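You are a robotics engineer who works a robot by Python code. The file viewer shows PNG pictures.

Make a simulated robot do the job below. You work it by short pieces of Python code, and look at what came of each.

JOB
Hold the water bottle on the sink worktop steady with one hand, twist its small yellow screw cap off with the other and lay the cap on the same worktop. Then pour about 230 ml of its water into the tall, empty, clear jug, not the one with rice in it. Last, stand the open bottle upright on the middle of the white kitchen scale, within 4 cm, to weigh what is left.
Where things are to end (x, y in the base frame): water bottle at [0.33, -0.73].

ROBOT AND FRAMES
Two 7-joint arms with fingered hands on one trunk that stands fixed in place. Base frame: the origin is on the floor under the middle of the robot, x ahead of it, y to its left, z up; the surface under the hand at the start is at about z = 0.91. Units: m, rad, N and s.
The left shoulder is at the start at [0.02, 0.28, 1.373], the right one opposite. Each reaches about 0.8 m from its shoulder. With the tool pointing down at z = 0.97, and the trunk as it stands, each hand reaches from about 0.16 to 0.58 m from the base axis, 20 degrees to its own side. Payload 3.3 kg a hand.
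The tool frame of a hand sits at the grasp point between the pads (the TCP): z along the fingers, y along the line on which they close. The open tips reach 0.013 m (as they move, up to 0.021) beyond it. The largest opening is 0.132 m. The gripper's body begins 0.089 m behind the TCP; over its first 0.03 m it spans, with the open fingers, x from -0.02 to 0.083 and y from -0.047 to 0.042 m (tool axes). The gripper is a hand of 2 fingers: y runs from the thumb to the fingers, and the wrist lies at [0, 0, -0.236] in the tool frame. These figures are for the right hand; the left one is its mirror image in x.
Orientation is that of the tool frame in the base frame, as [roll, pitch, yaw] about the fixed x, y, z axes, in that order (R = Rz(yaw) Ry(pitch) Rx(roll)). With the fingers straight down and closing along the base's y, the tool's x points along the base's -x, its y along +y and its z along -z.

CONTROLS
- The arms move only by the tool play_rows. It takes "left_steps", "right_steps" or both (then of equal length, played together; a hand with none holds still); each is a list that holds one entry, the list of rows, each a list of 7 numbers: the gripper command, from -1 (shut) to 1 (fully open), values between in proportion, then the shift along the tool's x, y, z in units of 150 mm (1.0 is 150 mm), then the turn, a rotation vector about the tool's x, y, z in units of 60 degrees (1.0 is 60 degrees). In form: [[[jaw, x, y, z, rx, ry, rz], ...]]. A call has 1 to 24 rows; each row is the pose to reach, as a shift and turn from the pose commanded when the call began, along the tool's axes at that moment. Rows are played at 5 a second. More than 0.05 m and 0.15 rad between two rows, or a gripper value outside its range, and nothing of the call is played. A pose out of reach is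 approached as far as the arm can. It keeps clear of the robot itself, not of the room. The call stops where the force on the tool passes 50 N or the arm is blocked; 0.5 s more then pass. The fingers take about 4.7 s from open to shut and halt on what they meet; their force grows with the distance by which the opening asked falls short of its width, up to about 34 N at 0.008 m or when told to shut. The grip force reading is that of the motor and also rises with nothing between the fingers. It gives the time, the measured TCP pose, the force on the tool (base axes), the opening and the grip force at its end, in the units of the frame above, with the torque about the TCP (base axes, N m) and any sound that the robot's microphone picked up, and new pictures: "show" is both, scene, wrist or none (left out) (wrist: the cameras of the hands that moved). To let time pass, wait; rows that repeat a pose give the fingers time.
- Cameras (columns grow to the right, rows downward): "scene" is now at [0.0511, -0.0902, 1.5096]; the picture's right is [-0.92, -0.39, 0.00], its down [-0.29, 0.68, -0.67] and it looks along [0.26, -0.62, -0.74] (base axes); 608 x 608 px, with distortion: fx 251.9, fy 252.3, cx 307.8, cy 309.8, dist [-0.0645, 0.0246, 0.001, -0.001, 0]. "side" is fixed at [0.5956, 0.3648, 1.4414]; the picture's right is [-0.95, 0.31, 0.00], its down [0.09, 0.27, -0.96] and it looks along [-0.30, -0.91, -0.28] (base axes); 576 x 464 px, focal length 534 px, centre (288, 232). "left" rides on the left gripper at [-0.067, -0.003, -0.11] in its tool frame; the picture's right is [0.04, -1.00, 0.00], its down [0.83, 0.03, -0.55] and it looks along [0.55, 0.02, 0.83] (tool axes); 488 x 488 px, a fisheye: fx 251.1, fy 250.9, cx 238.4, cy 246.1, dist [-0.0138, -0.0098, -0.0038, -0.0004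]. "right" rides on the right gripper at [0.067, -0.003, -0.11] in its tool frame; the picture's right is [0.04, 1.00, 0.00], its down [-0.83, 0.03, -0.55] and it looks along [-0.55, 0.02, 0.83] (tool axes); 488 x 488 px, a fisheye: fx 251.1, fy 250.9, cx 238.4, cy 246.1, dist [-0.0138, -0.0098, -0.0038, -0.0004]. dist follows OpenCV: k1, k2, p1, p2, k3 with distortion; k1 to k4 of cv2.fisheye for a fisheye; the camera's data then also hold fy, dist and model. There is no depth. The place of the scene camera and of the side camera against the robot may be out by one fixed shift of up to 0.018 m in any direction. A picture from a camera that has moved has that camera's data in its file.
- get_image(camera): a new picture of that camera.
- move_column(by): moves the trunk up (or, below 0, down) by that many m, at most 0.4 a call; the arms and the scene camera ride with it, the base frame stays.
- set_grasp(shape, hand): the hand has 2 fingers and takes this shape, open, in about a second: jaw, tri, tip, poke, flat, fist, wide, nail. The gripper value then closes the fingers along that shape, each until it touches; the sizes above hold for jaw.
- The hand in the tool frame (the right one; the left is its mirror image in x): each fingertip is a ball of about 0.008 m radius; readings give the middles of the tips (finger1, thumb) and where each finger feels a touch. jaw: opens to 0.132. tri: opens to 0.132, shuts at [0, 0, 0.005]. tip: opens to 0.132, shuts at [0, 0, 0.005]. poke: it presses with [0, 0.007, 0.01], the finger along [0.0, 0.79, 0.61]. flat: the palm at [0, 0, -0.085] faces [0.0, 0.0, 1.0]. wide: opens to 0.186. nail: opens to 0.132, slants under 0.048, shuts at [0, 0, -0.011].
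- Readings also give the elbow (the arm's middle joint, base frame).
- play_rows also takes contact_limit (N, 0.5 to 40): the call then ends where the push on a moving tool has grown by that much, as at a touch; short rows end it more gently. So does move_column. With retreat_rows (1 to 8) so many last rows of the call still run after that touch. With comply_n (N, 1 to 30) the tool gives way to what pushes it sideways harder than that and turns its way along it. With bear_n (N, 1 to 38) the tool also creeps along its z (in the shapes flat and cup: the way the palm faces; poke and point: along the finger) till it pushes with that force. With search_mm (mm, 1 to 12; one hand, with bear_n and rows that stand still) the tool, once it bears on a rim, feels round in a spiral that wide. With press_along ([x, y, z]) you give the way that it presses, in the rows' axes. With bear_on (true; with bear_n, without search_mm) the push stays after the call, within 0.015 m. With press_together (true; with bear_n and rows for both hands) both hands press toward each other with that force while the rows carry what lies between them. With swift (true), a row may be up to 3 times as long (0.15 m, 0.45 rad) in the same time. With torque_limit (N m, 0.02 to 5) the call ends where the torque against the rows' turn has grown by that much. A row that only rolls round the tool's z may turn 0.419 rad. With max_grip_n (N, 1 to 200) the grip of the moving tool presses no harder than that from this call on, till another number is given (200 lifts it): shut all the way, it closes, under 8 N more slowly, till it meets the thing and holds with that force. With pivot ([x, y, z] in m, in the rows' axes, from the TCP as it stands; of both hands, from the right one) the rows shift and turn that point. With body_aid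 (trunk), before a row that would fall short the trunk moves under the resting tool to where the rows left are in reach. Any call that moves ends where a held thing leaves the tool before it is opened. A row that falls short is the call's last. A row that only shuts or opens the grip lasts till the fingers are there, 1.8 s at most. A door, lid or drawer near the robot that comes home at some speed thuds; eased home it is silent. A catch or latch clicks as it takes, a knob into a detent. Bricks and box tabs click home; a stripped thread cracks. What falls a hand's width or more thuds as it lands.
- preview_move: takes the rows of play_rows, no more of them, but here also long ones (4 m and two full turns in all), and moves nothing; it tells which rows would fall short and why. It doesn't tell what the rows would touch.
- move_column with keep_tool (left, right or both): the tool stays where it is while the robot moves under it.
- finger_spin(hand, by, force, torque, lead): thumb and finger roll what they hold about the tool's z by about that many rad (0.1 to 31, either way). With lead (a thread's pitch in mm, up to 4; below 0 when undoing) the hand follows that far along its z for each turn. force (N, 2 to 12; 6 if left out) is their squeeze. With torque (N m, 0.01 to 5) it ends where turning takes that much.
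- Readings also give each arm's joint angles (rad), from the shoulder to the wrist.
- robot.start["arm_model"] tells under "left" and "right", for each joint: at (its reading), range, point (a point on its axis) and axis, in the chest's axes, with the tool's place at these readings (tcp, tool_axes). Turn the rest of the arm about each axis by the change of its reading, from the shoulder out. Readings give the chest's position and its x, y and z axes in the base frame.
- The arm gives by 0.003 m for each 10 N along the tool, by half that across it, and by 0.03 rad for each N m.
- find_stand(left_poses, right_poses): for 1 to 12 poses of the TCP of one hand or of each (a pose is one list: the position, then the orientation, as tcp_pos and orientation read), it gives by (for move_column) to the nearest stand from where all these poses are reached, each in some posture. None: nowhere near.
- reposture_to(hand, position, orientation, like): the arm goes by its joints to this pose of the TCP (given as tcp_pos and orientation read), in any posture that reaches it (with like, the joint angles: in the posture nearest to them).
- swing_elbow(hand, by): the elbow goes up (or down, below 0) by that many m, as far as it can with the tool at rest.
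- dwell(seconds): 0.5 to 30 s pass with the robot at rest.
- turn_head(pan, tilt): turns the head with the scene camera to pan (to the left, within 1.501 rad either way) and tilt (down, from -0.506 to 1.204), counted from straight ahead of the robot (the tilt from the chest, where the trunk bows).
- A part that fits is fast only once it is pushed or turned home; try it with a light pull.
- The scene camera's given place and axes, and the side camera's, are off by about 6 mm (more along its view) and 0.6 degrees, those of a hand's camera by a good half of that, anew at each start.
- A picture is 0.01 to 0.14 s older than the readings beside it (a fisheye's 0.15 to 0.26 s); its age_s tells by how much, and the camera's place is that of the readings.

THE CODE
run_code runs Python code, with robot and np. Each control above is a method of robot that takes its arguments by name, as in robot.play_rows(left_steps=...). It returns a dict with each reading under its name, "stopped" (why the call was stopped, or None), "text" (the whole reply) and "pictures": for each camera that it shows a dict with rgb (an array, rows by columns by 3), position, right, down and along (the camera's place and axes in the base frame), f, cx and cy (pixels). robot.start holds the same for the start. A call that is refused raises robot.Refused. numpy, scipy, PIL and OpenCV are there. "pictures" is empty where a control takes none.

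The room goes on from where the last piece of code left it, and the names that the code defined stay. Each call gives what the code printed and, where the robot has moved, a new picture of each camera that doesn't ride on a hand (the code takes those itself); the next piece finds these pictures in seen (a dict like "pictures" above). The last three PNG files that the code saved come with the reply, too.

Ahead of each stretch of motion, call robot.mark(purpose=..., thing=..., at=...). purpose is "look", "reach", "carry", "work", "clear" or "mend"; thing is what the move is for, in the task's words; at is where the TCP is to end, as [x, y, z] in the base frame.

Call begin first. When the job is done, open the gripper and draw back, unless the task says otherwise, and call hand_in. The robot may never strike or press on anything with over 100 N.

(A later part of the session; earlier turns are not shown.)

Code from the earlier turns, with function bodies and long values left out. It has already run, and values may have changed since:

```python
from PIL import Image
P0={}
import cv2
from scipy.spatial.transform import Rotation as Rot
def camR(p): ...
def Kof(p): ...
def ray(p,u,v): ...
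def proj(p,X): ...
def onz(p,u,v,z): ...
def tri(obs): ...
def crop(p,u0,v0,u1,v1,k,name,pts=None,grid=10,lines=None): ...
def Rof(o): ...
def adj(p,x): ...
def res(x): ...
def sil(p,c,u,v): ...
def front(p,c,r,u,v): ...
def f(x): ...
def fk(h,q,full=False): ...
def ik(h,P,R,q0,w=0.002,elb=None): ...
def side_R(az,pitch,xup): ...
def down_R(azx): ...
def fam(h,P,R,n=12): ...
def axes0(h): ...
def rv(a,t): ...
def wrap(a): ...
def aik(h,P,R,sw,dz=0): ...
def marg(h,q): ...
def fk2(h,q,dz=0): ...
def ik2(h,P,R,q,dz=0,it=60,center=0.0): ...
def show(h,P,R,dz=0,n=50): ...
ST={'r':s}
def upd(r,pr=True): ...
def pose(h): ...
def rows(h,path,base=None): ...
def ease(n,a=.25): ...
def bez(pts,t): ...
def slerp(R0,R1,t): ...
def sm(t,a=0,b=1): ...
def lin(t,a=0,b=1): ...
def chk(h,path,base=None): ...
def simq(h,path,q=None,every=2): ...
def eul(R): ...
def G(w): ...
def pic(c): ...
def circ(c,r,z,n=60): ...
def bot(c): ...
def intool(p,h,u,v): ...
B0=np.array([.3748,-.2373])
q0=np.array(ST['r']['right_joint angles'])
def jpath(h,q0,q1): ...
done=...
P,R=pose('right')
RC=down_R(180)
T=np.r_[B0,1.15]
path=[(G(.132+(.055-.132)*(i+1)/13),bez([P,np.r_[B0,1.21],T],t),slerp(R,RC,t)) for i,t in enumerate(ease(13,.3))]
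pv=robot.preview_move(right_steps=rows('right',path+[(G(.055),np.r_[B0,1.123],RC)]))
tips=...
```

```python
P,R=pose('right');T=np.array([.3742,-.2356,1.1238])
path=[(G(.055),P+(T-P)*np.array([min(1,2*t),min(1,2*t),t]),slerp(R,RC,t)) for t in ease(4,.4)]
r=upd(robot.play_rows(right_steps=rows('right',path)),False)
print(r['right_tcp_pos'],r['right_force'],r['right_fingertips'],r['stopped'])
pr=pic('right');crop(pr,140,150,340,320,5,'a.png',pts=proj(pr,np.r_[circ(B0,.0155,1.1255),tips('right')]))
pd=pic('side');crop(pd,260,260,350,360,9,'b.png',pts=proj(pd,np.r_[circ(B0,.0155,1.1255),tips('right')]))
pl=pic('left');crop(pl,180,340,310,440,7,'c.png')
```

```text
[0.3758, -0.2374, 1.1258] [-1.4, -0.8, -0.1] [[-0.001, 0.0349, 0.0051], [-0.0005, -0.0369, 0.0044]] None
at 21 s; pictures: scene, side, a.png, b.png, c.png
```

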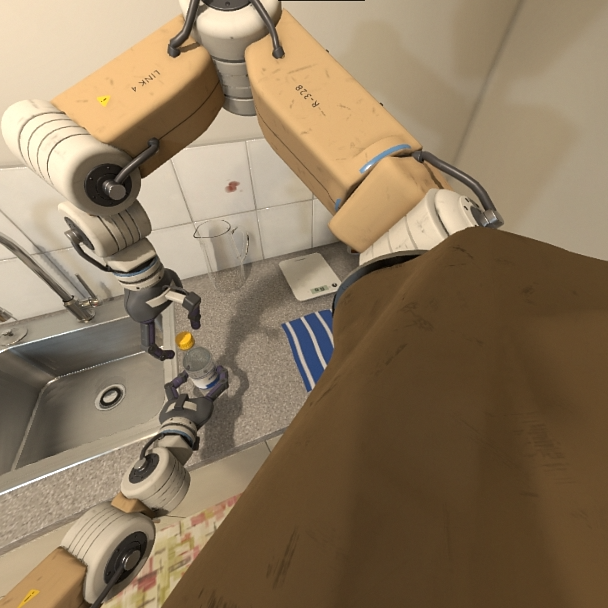

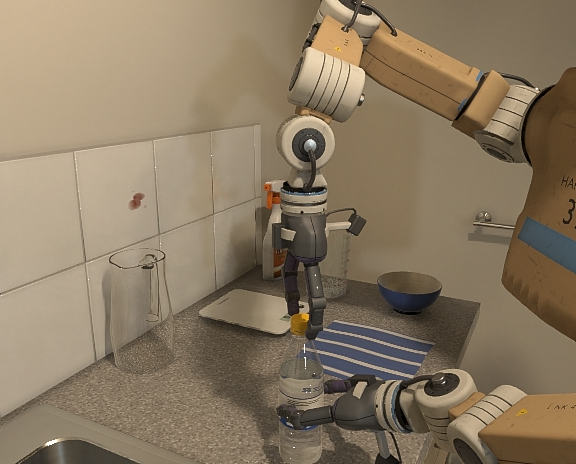

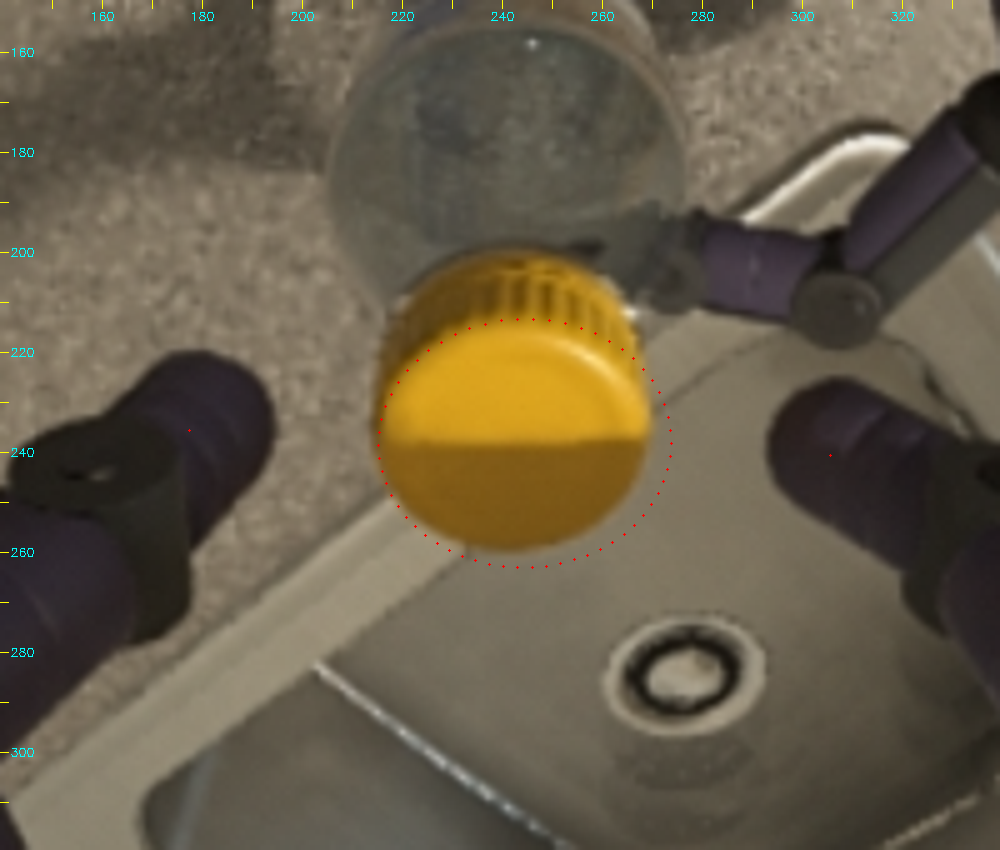

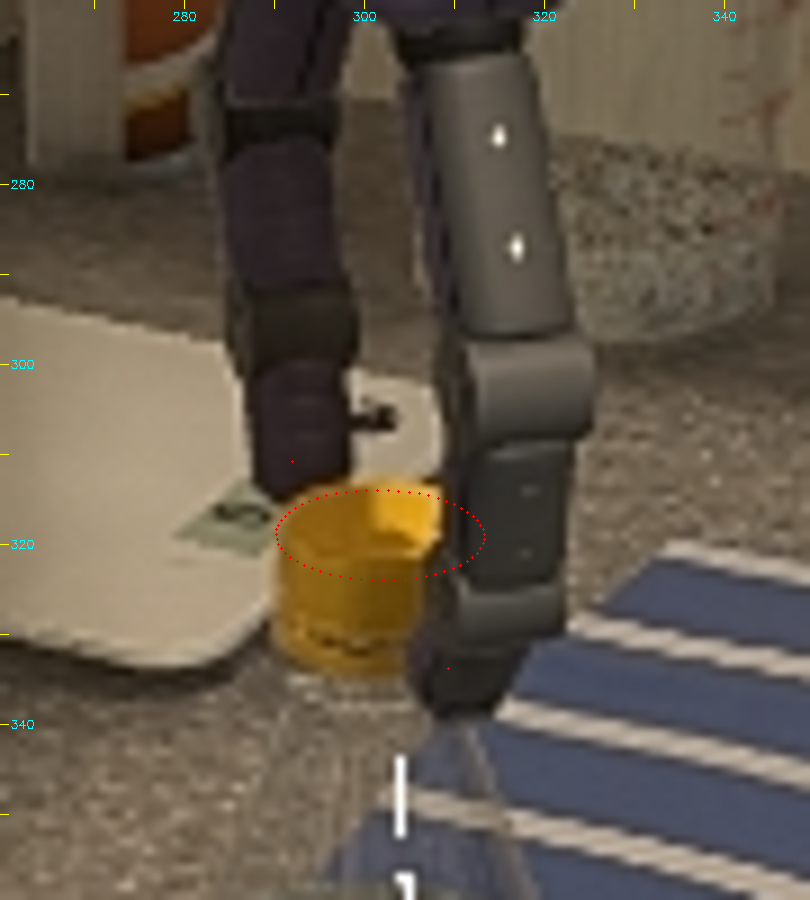

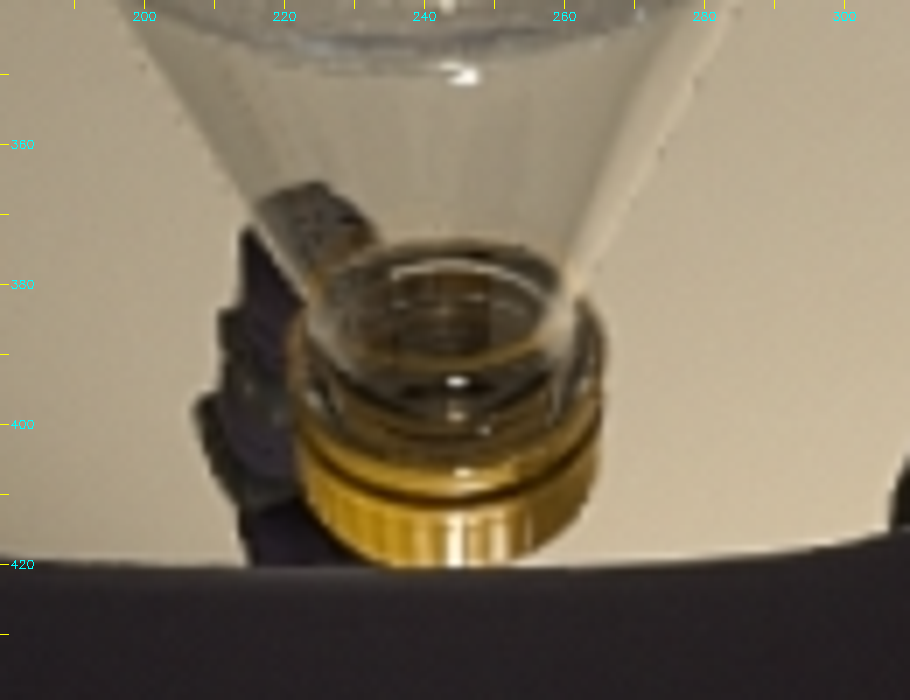

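```python
def rel(h,g,d): 
    P,R=pose(h);return [float(g)]+[float(a) for a in R.T@np.array(d)/.15]+[0,0,0]
d=np.array([-.002,-.0003,-.001])
r=upd(robot.play_rows(right_steps=[[rel('right',G(.048),d*.6),rel('right',G(.042),d)]]),False)
robot.mark(purpose='work',thing='yellow screw cap',at=[.374,-.237,1.128])
r=upd(robot.finger_spin(hand='right',by=-14,force=10,torque=1.5,lead=-3))
pr=pic('right');crop(pr,140,150,340,320,5,'a.png')
pd=pic('side');crop(pd,250,260,370,464,5,'b.png')
pl=pic('left');crop(pl,0,0,488,488,2,'c.png',grid=20)
```

```text
time: 69.8
left_tcp_pos: [0.3703, -0.2342, 1.0028]
left_orientation: [-3.135, -1.19, -1.094]
left_force: [-5.8, 4.8, 5.7]
left_mean force: [-2.91, 2.48, 4.49]
left_moment: [-0.01, -0.22, 0.04]
left_gripper_width: 0.0536
left_grip_force: 24.7
left_shape: jaw
left_fingertips: [[0.0004, 0.0343, 0.004], [0.0, -0.0364, 0.0041]]
left_touch: [[0.0003, 0.0293, 0.0039], [-0.0001, -0.032, 0.0049]]
left_joint angles: [1.021, -0.194, -2.072, 1.216, 0.29, -0.454, -0.258]
left_elbow: [0.2536, 0.2005, 1.2129]
right_tcp_pos: [0.387, -0.231, 1.1303]
right_orientation: [-3.128, -0.013, -0.642]
right_force: [3.2, -2.2, 1.3]
right_mean force: [2.13, -1.47, 0.09]
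right_moment: [-0.02, 0.01, 0.03]
right_gripper_width: 0.0079
right_grip_force: 0.2
right_shape: tip
right_fingertips: [[0.0002, 0.0121, 0.0022], [0.0001, 0.0015, 0.0013]]
right_joint angles: [2.058, 0.492, -2.035, 1.871, -1.227, 0.319, -1.161]
right_elbow: [0.2638, -0.3977, 1.49]
trunk travel left (down, up): [-0.654, 0.107]
chest position: [0.0044, -0.0008, 1.3727]
chest axes: [[1.0, 0.0, -0.0048], [0.0, 1.0, 0.0008], [0.0048, -0.0008, 1.0]]
head pan, tilt: [-1.173, 0.836]
fingers rolled: -5.952
strokes: 9
stopped: the grip shut on nothing
at 70 s; pictures: scene, side, a.png, b.png, c.png
```

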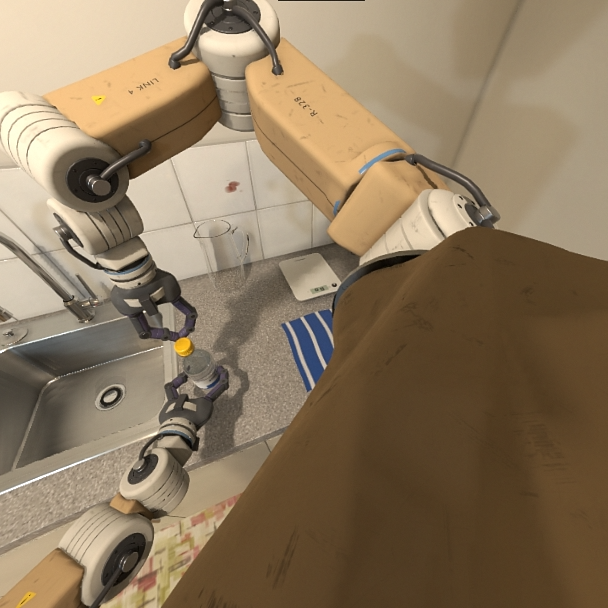

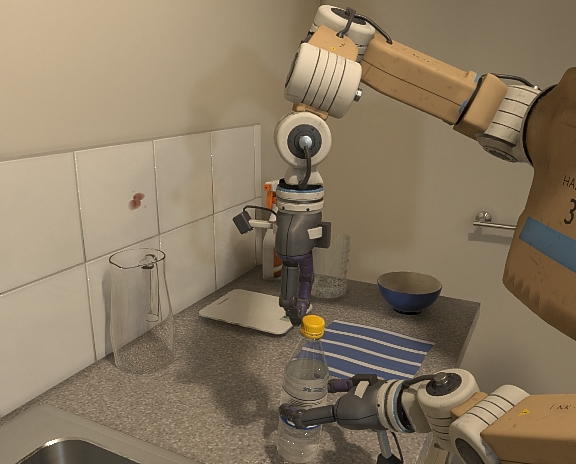

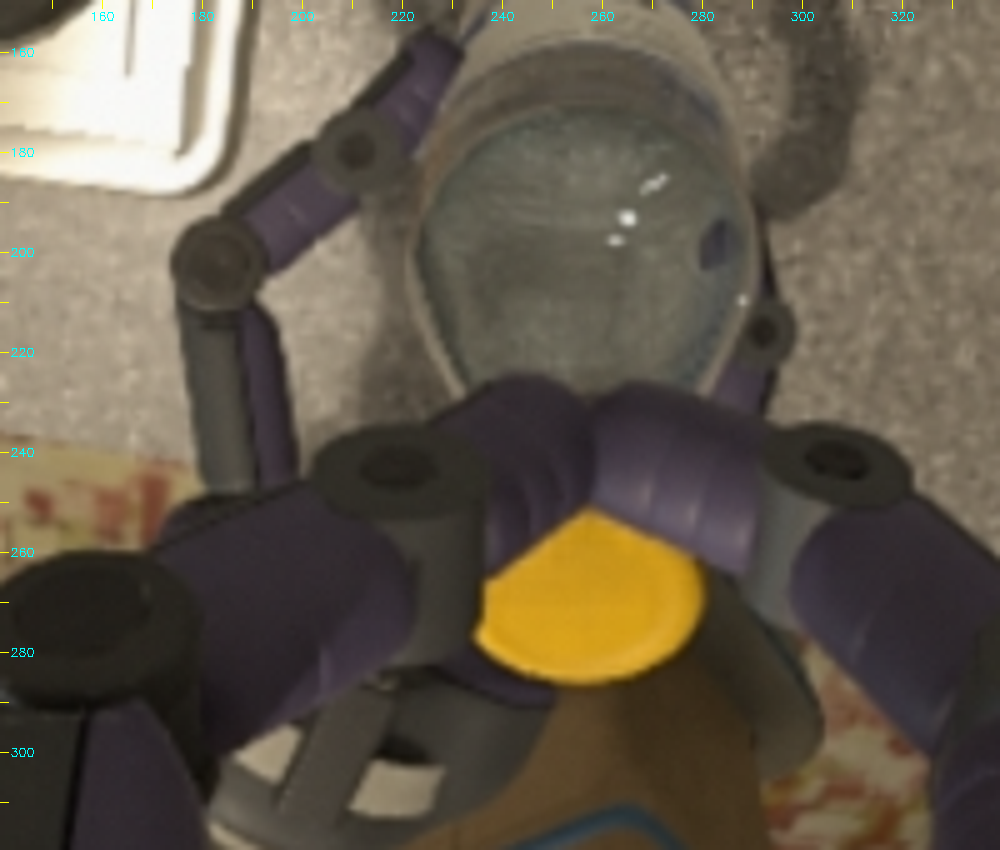

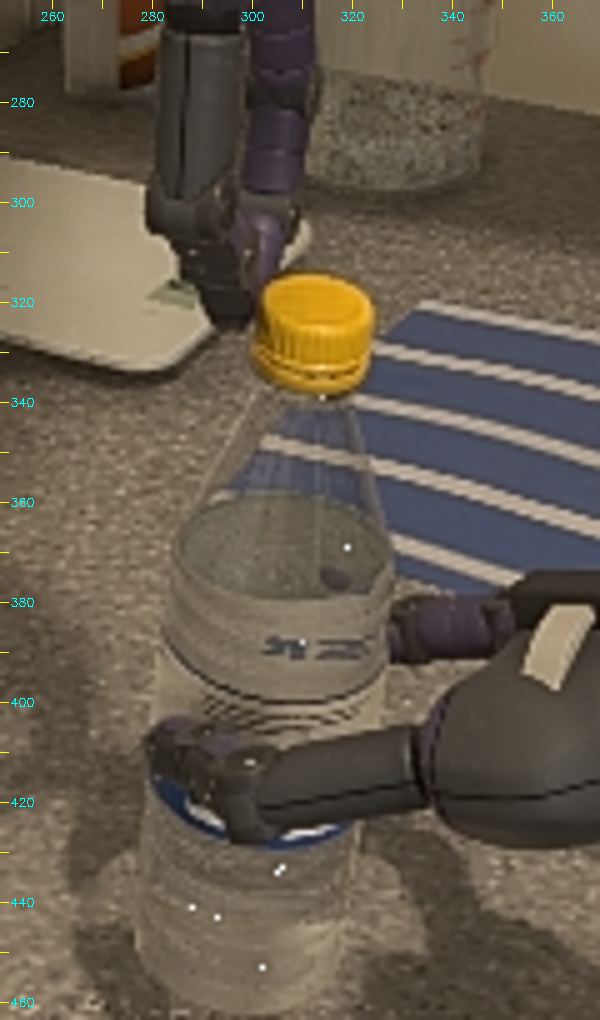

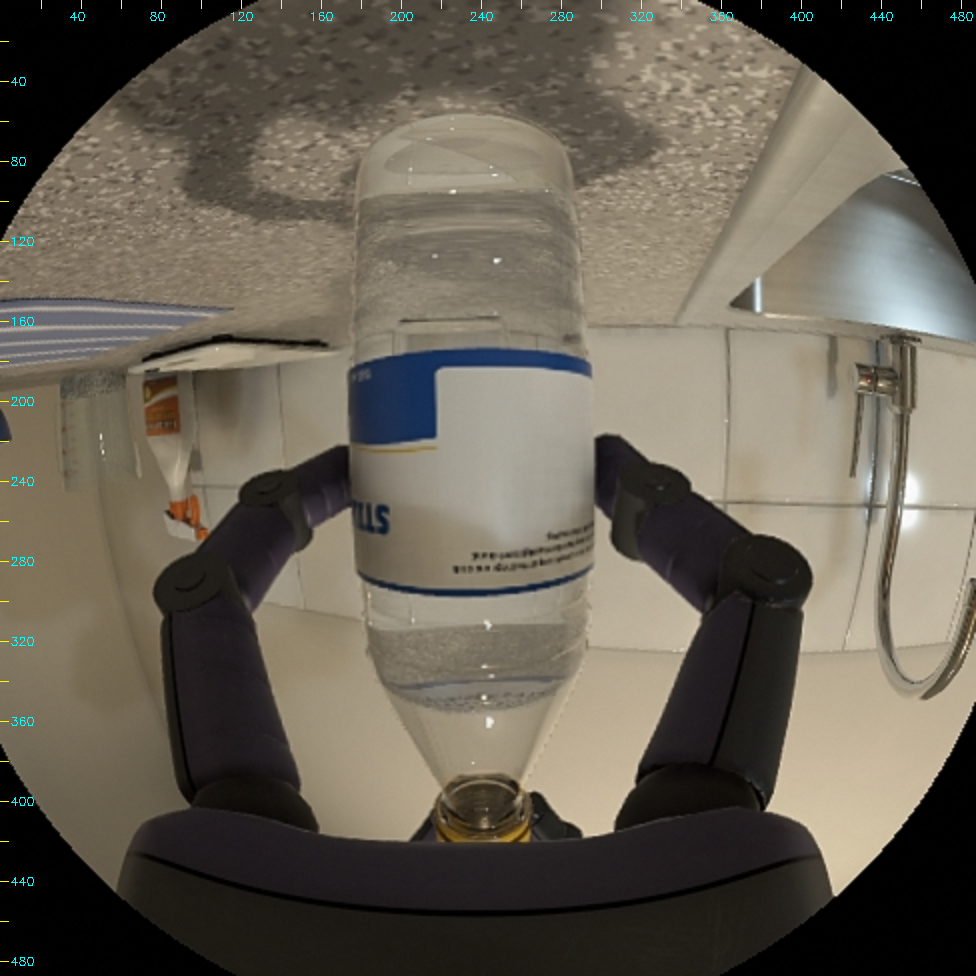

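```python
robot.mark(purpose='mend',thing='yellow screw cap',at=[.378,-.239,1.13])
d=np.array([-.007,-.008,0.0])
r=upd(robot.play_rows(right_steps=[[rel('right',G(.012+.053*t),d*sm(t,.3,1)) for t in np.arange(1,11)/10]]))
pr=pic('right');crop(pr,140,150,340,320,5,'a.png')
pd=pic('side');crop(pd,250,260,370,464,5,'b.png',pts=proj(pd,bot(B0)))
pl=pic('left');crop(pl,0,0,488,488,2,'c.png',grid=20)
```

```text
time: 73.1
left_tcp_pos: [0.3735, -0.2359, 1.0025]
left_orientation: [3.134, -1.188, -1.078]
left_force: [1.2, -1.1, 3.1]
left_moment: [-0.04, -0.01, -0.03]
left_gripper_width: 0.0537
left_grip_force: 24.6
left_shape: jaw
left_fingertips: [[0.0001, 0.0327, 0.0047], [0.0, -0.0364, 0.0041]]
left_touch: [[0.0001, 0.0297, 0.0041], [-0.0001, -0.0313, 0.0053]]
left_joint angles: [1.019, -0.197, -2.068, 1.203, 0.286, -0.447, -0.251]
left_elbow: [0.251, 0.2018, 1.2109]
right_tcp_pos: [0.3782, -0.2374, 1.129]
right_orientation: [-3.129, -0.011, -0.641]
right_force: [0.3, 0.4, -0.2]
right_moment: [0.0, 0.01, 0.0]
right_gripper_width: 0.0644
right_grip_force: 0.0
right_shape: tip
right_fingertips: [[0.0001, 0.0408, 0.0046], [-0.0004, -0.0413, 0.0049]]
right_joint angles: [2.066, 0.524, -2.03, 1.922, -1.232, 0.311, -1.145]
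right_elbow: [0.2582, -0.4046, 1.4875]
right joints allow a turn about the tool's z of: [4.189, -1.92]
trunk travel left (down, up): [-0.654, 0.107]
chest position: [0.0052, -0.0013, 1.3731]
chest axes: [[1.0, 0.0, -0.0053], [0.0, 1.0, 0.0016], [0.0053, -0.0016, 1.0]]
head pan, tilt: [-1.173, 0.836]
at 73 s; pictures: scene, side, a.png, b.png, c.png
```

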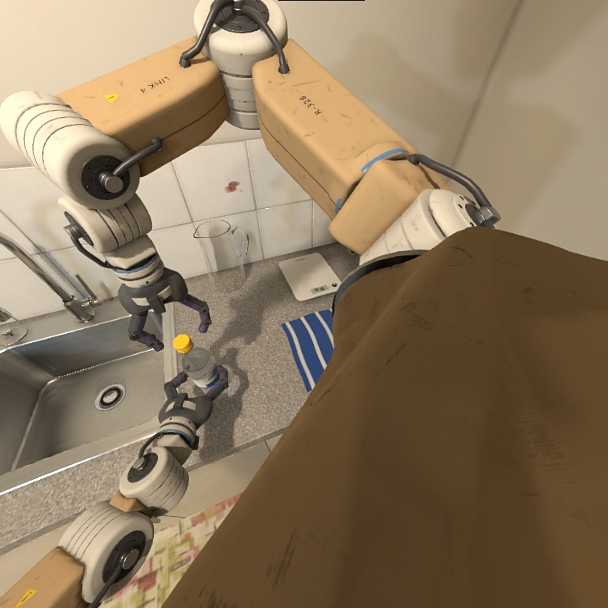

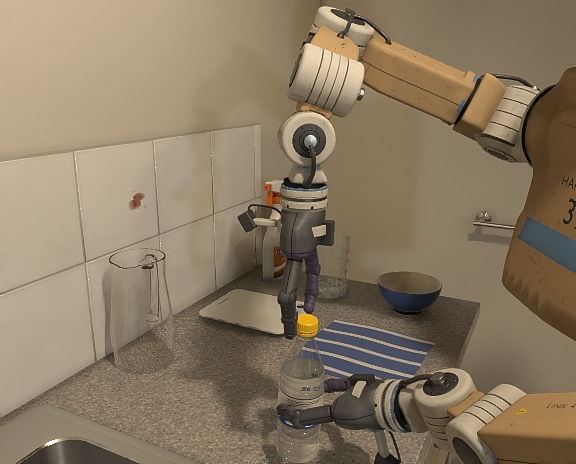

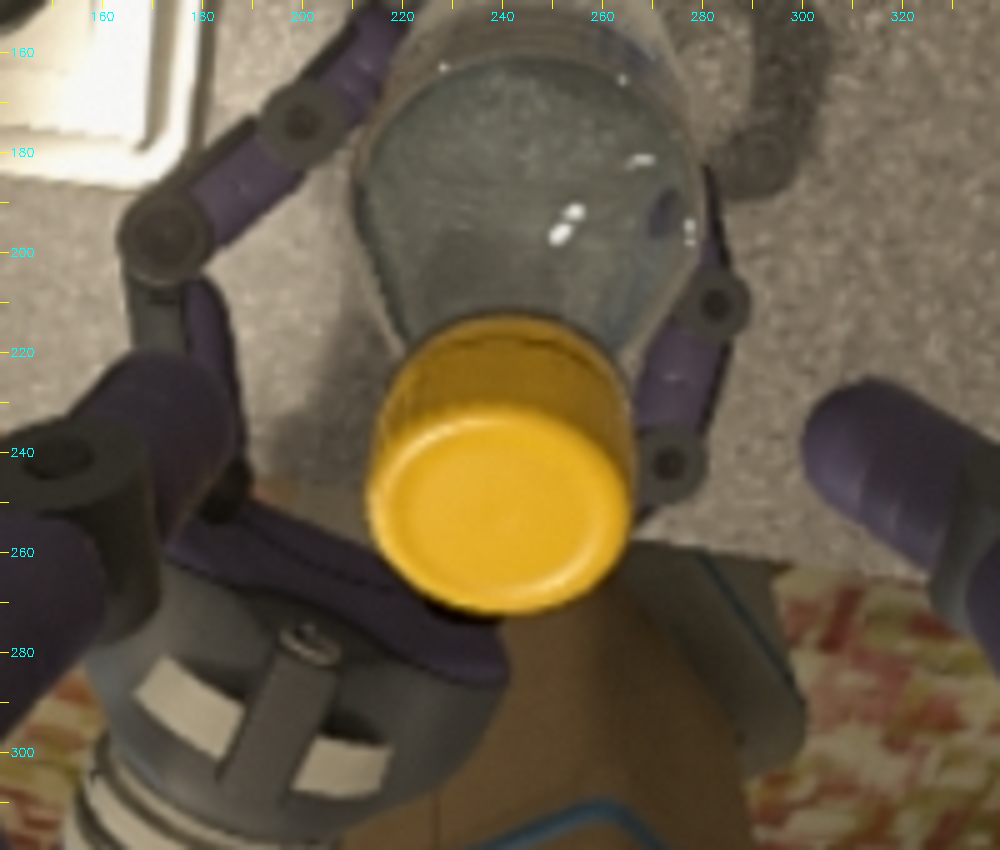

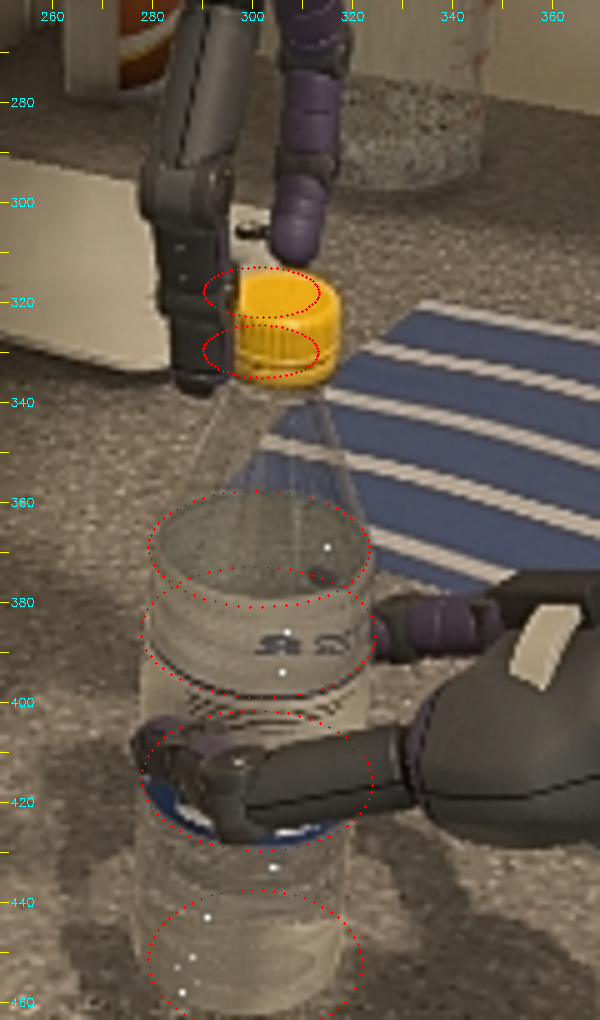

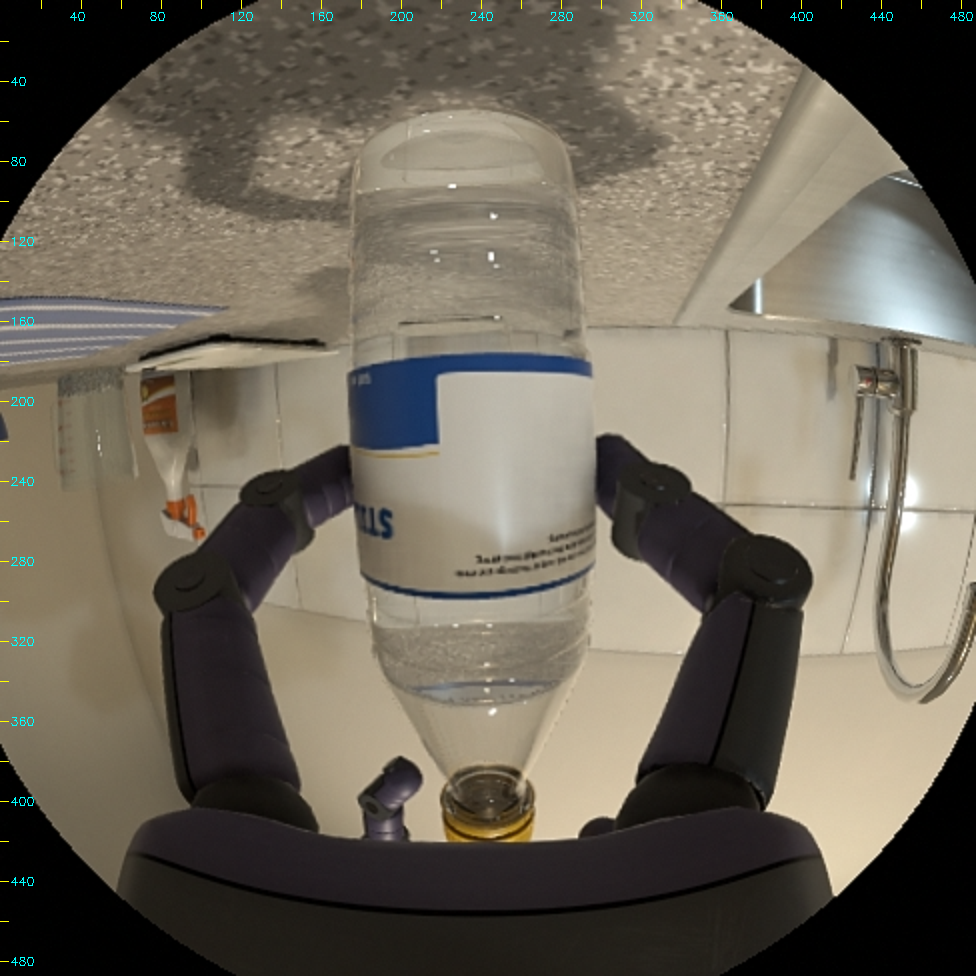

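```python
ps=pic('scene')
def ymask(p,box):
    hsv=cv2.cvtColor(p['rgb'],cv2.COLOR_RGB2HSV);m=(hsv[...,0]>14)&(hsv[...,0]<32)&(hsv[...,1]>150)&(hsv[...,2]>70)
    mm=np.zeros_like(m);mm[box[1]:box[3],box[0]:box[2]]=1;return m&mm
a=crop(ps,165,325,205,365,12,None);b=crop(pd,285,305,325,345,12,None);c=crop(P0['side'],281,305,321,345,12,None);d_=crop(P0['scene'],165,325,205,365,12,None)
Image.fromarray(np.vstack([np.hstack([a,b]),np.hstack([d_,c])])).save('a.png')
crop(pl,180,340,310,440,7,'c.png')
X,e=tri([(pr,239.3,251.5),(pd,306.3,318.3),(ps,181.8,341)]);print(X,e)
m=tips('left').mean(0);print(m,(X-m)/np.linalg.norm(X-m))
```

```text
[ 0.3709 -0.2315  1.1271] [array([-0.2,  1.8]), array([-0.3,  0.8]), array([ 0.2, -0.5])]
[ 0.377  -0.2387  1.0009] [-0.0488  0.0564  0.9972]
at 73 s; pictures: a.png, c.png
```

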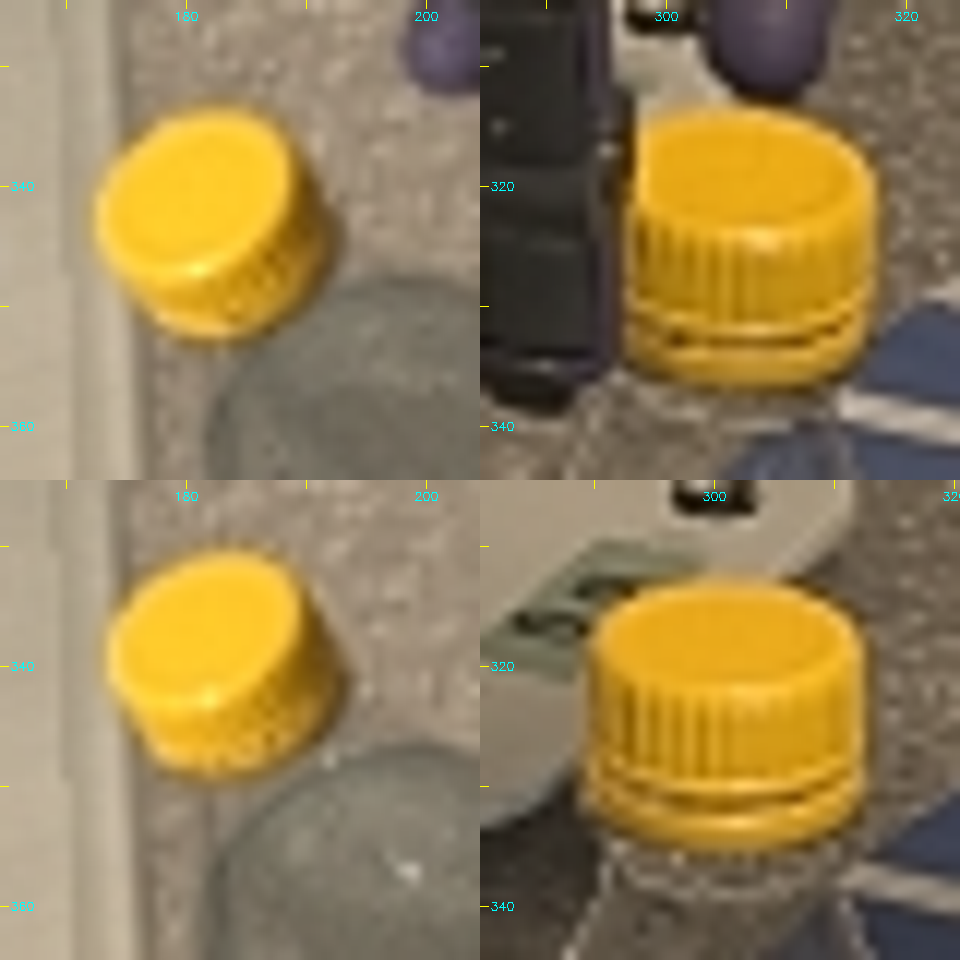

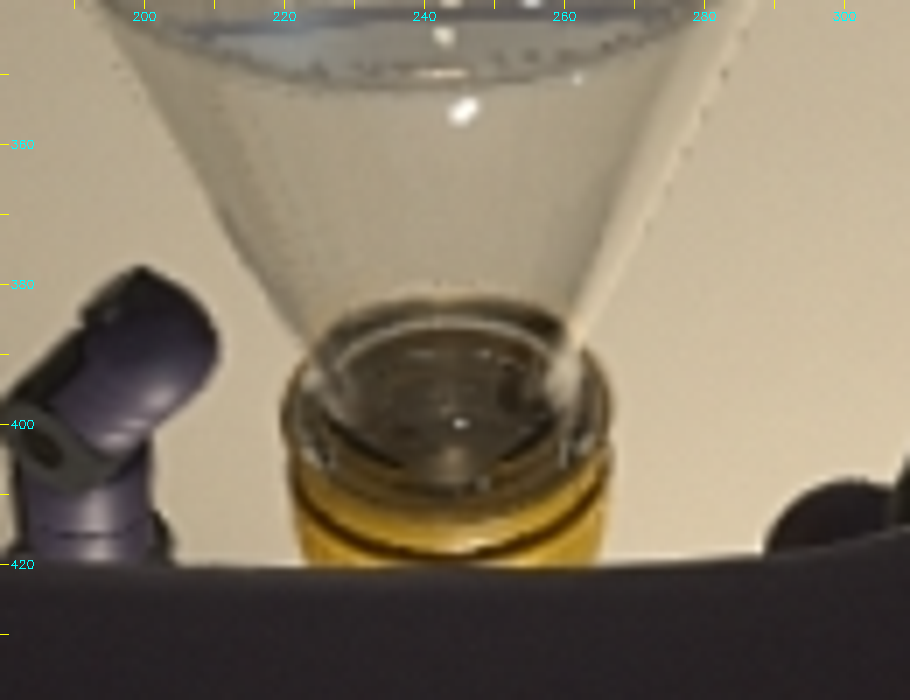

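```python
lean=np.array([-.044,.055,.9975]);base=m-.089*lean
dRv=np.cross(lean,[0,0,1.])
P,R=pose('left');PR,RR=pose('right')
B1=base[:2].copy();print(B1)
n=14;pL=[];pR=[]
RC=down_R(np.degrees(-.641-3.6))
for t in ease(n,.25):
    u=sm(t,0,.7);D=Rot.from_rotvec(dRv*u).as_matrix()
    pL.append((-1,base+D@(P-base)+np.array([0,0,-.003])*u,D@R))
    Rr=slerp(RR,down_R(np.degrees(-.641)),t)@rv([0,0,1],3.6*t)
    pR.append((G(.065-.012*sm(t,.6,1)),PR+(np.r_[B1,1.126]-PR)*u,Rr))
def rows_u(h,path,base=None):
    out=rows(h,path,base)[0];prev=np.zeros(3)
    for o in out:
        v=np.array(o[4:])*np.pi/3;nv=np.linalg.norm(v)
        if nv>1e-6:
            v=min([v+k*2*np.pi*v/nv for k in (-2,-1,0,1,2)],key=lambda c:np.linalg.norm(c-prev))
        prev=v;o[4:]=[float(a) for a in v/(np.pi/3)]
    return [out]
chk('right',pR)
try: print(robot.preview_move(left_steps=rows('left',pL),right_steps=rows_u('right',pR))['text'])
except robot.Refused as ex: print(ex)
robot.mark(purpose='mend',thing='water bottle',at=[float(a) for a in pL[-1][1]])
try:
    r=upd(robot.play_rows(left_steps=rows('left',pL),right_steps=rows_u('right',pR)))
    pr=pic('right');crop(pr,140,150,340,320,5,'a.png',pts=proj(pr,np.r_[circ(B1,.0155,1.1255),tips('right')]))
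    pd=pic('side');crop(pd,250,260,370,464,5,'b.png',pts=proj(pd,bot(B1)))
    pl=pic('left');crop(pl,0,0,488,488,2,'c.png',grid=20,pts=proj(pl,bot(B1)))
except robot.Refused as ex: print(ex)
```

```text
[ 0.381  -0.2436]
right 14 max step [0.0015 0.3429]
every row is in reach
left fingertips at the last pose, as now bent (base frame): [[0.349, -0.258, 0.998], [0.41, -0.226, 0.997]]
right fingertips at the last pose, as now bent (base frame): [[0.417, -0.226, 1.122], [0.345, -0.263, 1.122]]
time: 76.4
left_tcp_pos: [0.3767, -0.2406, 1.0012]
left_orientation: [3.114, -1.123, -1.061]
left_force: [-1.0, -1.0, 5.1]
left_moment: [-0.01, -0.08, -0.01]
left_gripper_width: 0.0537
left_grip_force: 24.8
left_shape: jaw
left_fingertips: [[0.0001, 0.0327, 0.0047], [0.0, -0.0364, 0.0041]]
left_touch: [[-0.0003, 0.0294, 0.0046], [-0.001, -0.0308, 0.0055]]
left_joint angles: [1.047, -0.216, -2.016, 1.19, 0.154, -0.45, -0.194]
left_elbow: [0.2569, 0.1949, 1.2232]
right_tcp_pos: [0.3808, -0.2441, 1.1268]
right_orientation: [3.137, 0.001, 2.041]
right_force: [-0.8, 0.5, 1.1]
right_moment: [0.0, -0.01, -0.05]
right_gripper_width: 0.0535
right_grip_force: 0.1
right_shape: tip
right_fingertips: [[-0.0001, 0.0348, 0.0053], [0.0, -0.0349, 0.0037]]
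right_joint angles: [2.053, 0.531, -2.033, 1.89, -1.244, 0.316, 2.419]
right_elbow: [0.2592, -0.4075, 1.4849]
left joints allow a turn about the tool's z of: [0.349, -1.222]
right joints allow a turn about the tool's z of: [0.524, -5.411]
trunk travel left (down, up): [-0.654, 0.107]
chest position: [0.0048, -0.0012, 1.3731]
chest axes: [[1.0, 0.0, -0.005], [0.0, 1.0, 0.0016], [0.005, -0.0016, 1.0]]
head pan, tilt: [-1.173, 0.836]
at 76 s; pictures: scene, side, a.png, b.png, c.png
```

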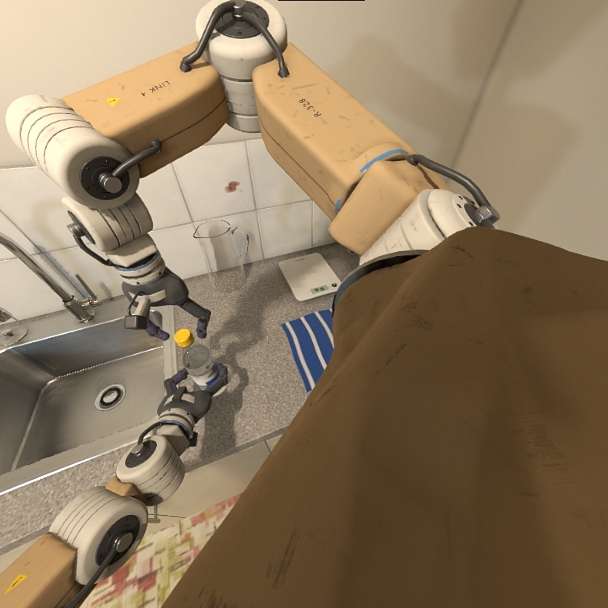

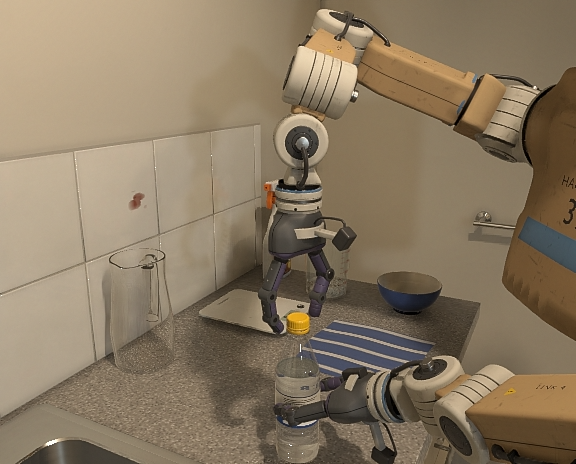

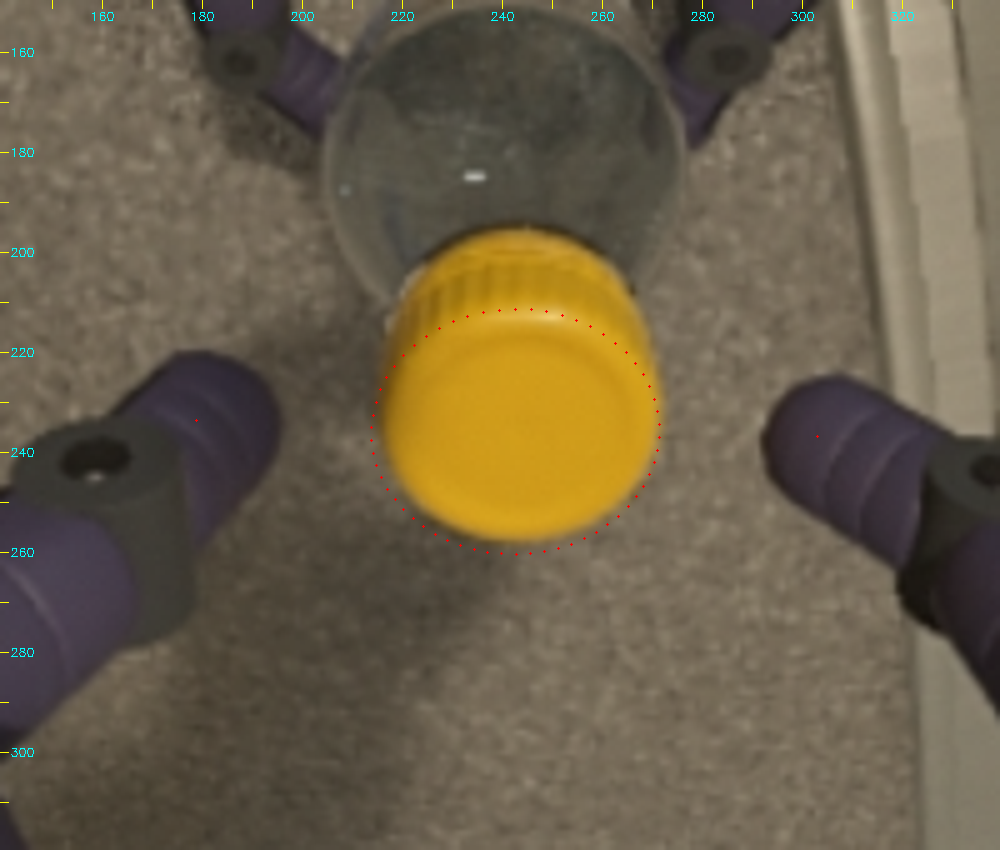

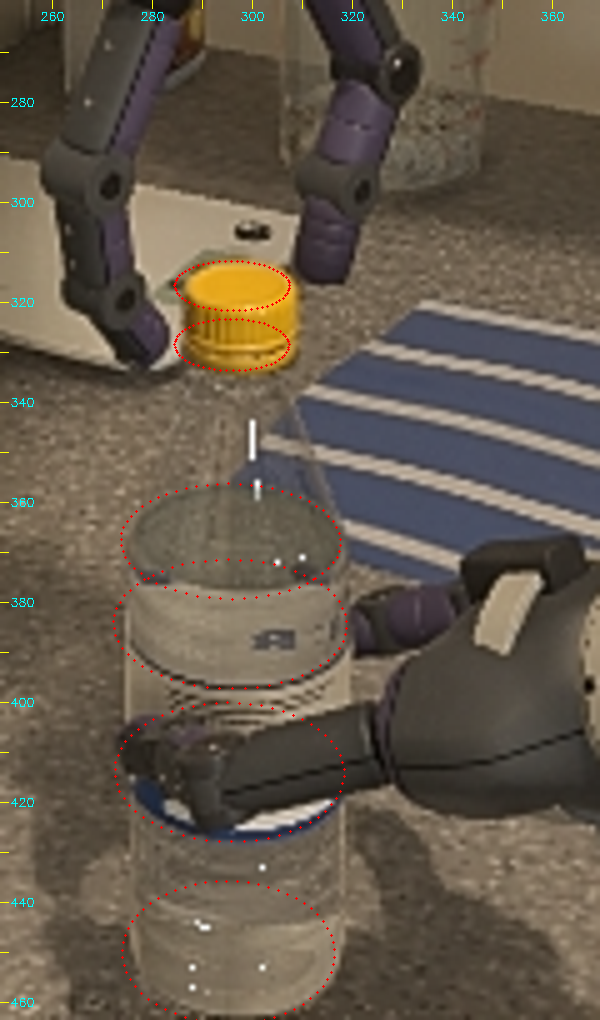

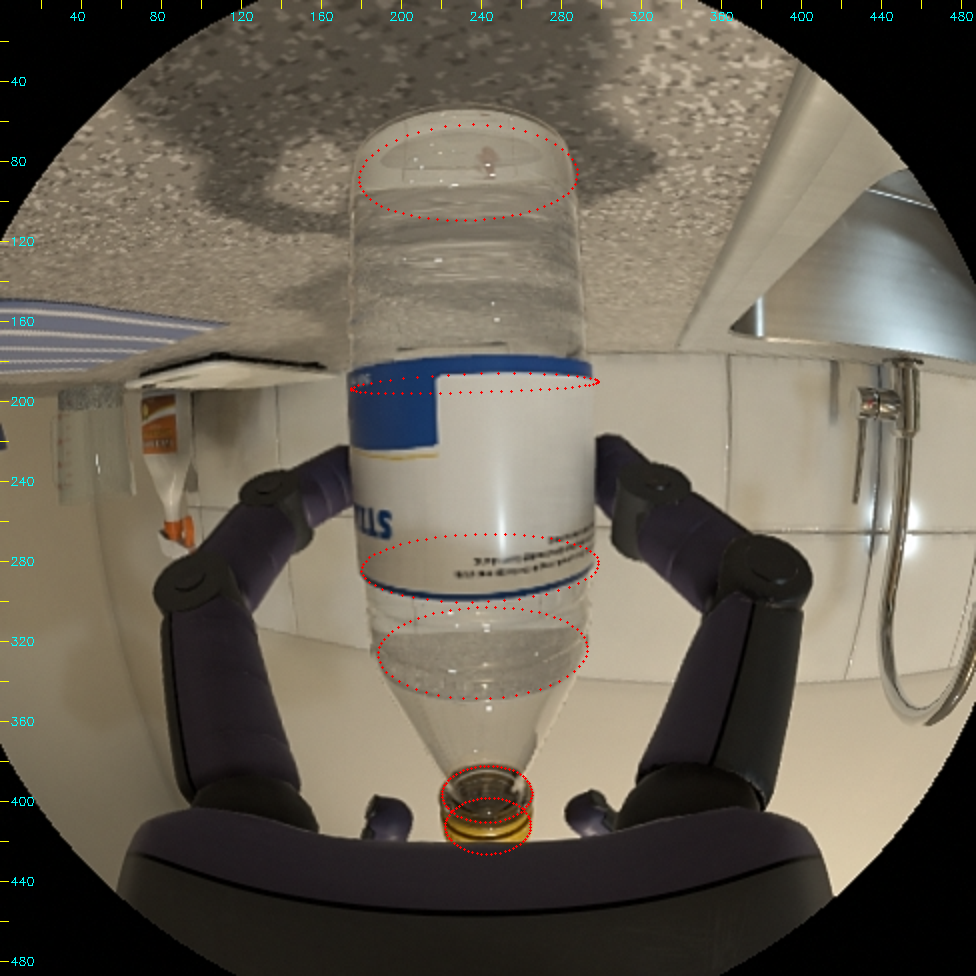

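```python
ps=pic('scene')
crop(ps,155,310,220,360,14,'a.png',pts=proj(ps,tips('right')),grid=5)
crop(pd,265,295,330,345,14,'b.png',pts=proj(pd,tips('right')),grid=5)
print(tips('right'),tips('right').mean(0))
print(tri([(pr,243.8,234.8),(pd,297.7,316.5)]))
print(tri([(pr,307,239.5),(pd,278,327.5)]),tri([(pr,181,234.5),(pd,314,311.5)]))
```

```text
[[ 0.4119 -0.2284  1.1217]
 [ 0.3497 -0.2599  1.1229]] [ 0.3808 -0.2442  1.1223]
(array([ 0.3797, -0.2402,  1.1284]), [array([-0.2, -0.4]), array([-0.1, -0.1])])
(array([ 0.4124, -0.2268,  1.1244]), [array([-0.7, -2.1]), array([-0.7, -0.6])]) (array([ 0.3501, -0.2585,  1.1239]), [array([-0.9, -1.8]), array([-0.7, -0.3])])
at 76 s; pictures: a.png, b.png
```

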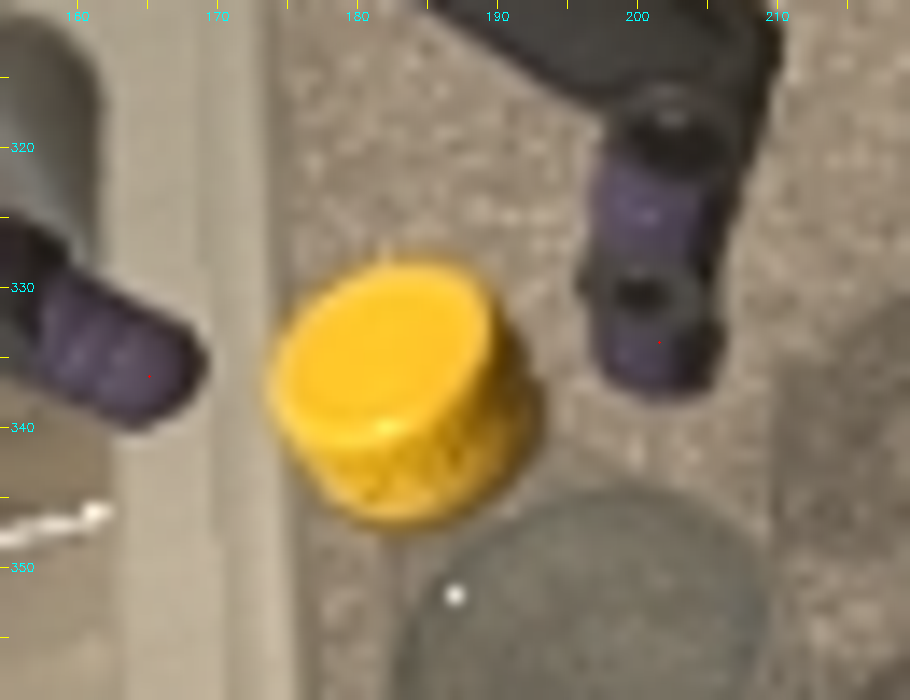

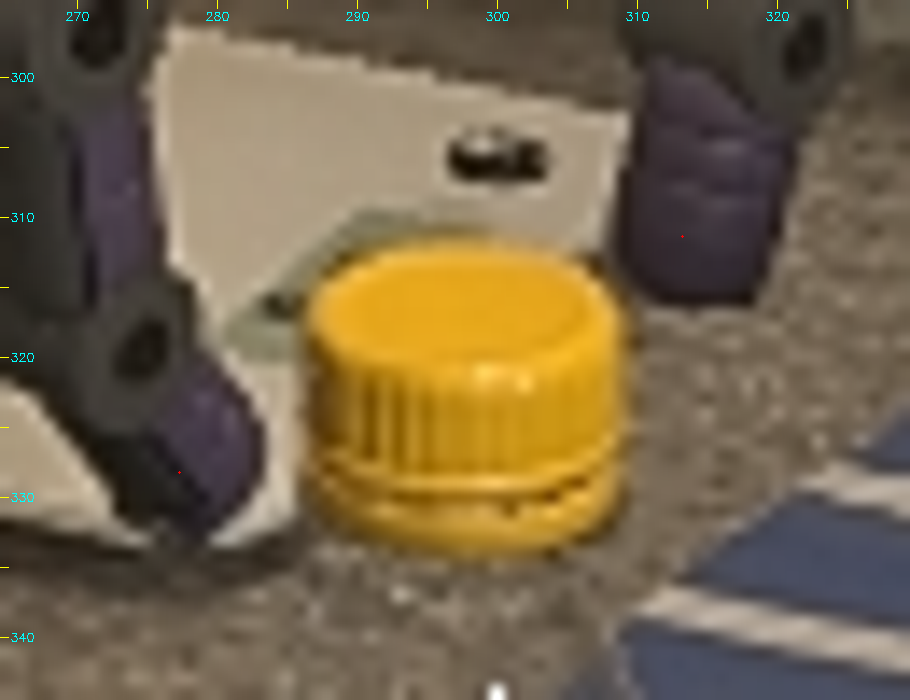

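```python
print(tri([(pr,243.8,234.8),(pd,297.8,316.3),(ps,181.8,334.7)]))
robot.mark(purpose='work',thing='yellow screw cap',at=[.3795,-.2412,1.128])
d=np.array([-.0013,.0028,-.001]);dl=np.array([0,0,-.0015])
rr=[rel('right',G(.046),d*.7),rel('right',G(.040),d),rel('right',G(.034),d),rel('right',-1,d)]
ll=[rel('left',-1,dl*.5),rel('left',-1,dl),rel('left',-1,dl),rel('left',-1,dl)]
r=upd(robot.play_rows(left_steps=[ll],right_steps=[rr]))
def look_cap():
    global pr,pd,ps
    pr=pic('right');a=crop(pr,180,170,300,290,5,None)
    pd=pic('side');b=crop(pd,268,290,328,350,10,None)
    Image.fromarray(np.hstack([a,b])).save('a.png')
look_cap()
```

```text
(array([ 0.3794, -0.2409,  1.1282]), [array([-1.2,  0.1]), array([-0.2,  0. ]), array([-0.3,  0.1])])
time: 77.7
left_tcp_pos: [0.3768, -0.2409, 1.0008]
left_orientation: [3.117, -1.128, -1.063]
left_force: [-1.8, -0.8, 9.0]
left_mean force: [-1.43, -0.83, 9.02]
left_moment: [0.0, -0.16, 0.07]
left_gripper_width: 0.0537
left_grip_force: 25.3
left_shape: jaw
left_fingertips: [[0.0001, 0.0327, 0.0047], [0.0, -0.0364, 0.0041]]
left_touch: [[0.0003, 0.0293, 0.0044], [-0.0003, -0.0314, 0.0048]]
left_joint angles: [1.045, -0.22, -2.018, 1.185, 0.159, -0.45, -0.195]
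left_elbow: [0.2548, 0.1923, 1.2208]
right_tcp_pos: [0.3793, -0.2421, 1.1258]
right_orientation: [3.137, 0.001, 2.041]
right_force: [0.4, -0.4, 0.5]
right_mean force: [0.7, -0.4, -0.01]
right_moment: [0.04, 0.0, -0.14]
right_gripper_width: 0.0301
right_grip_force: 34.0
right_shape: tip
right_fingertips: [[-0.0001, 0.0193, 0.003], [-0.0002, -0.0222, 0.0028]]
right_touch: [[0.0012, 0.0145, 0.0033], [-0.0002, -0.0168, 0.0028]]
right_joint angles: [2.047, 0.527, -2.032, 1.892, -1.243, 0.312, 2.426]
right_elbow: [0.2612, -0.4043, 1.4822]
left joints allow a turn about the tool's z of: [0.349, -1.222]
right joints allow a turn about the tool's z of: [0.524, -5.585]
trunk travel left (down, up): [-0.654, 0.107]
chest position: [0.0041, -0.0022, 1.3713]
chest axes: [[1.0, 0.0, -0.0048], [0.0, 1.0, 0.0014], [0.0048, -0.0014, 1.0]]
head pan, tilt: [-1.173, 0.836]
at 78 s; pictures: scene, side, a.png
```

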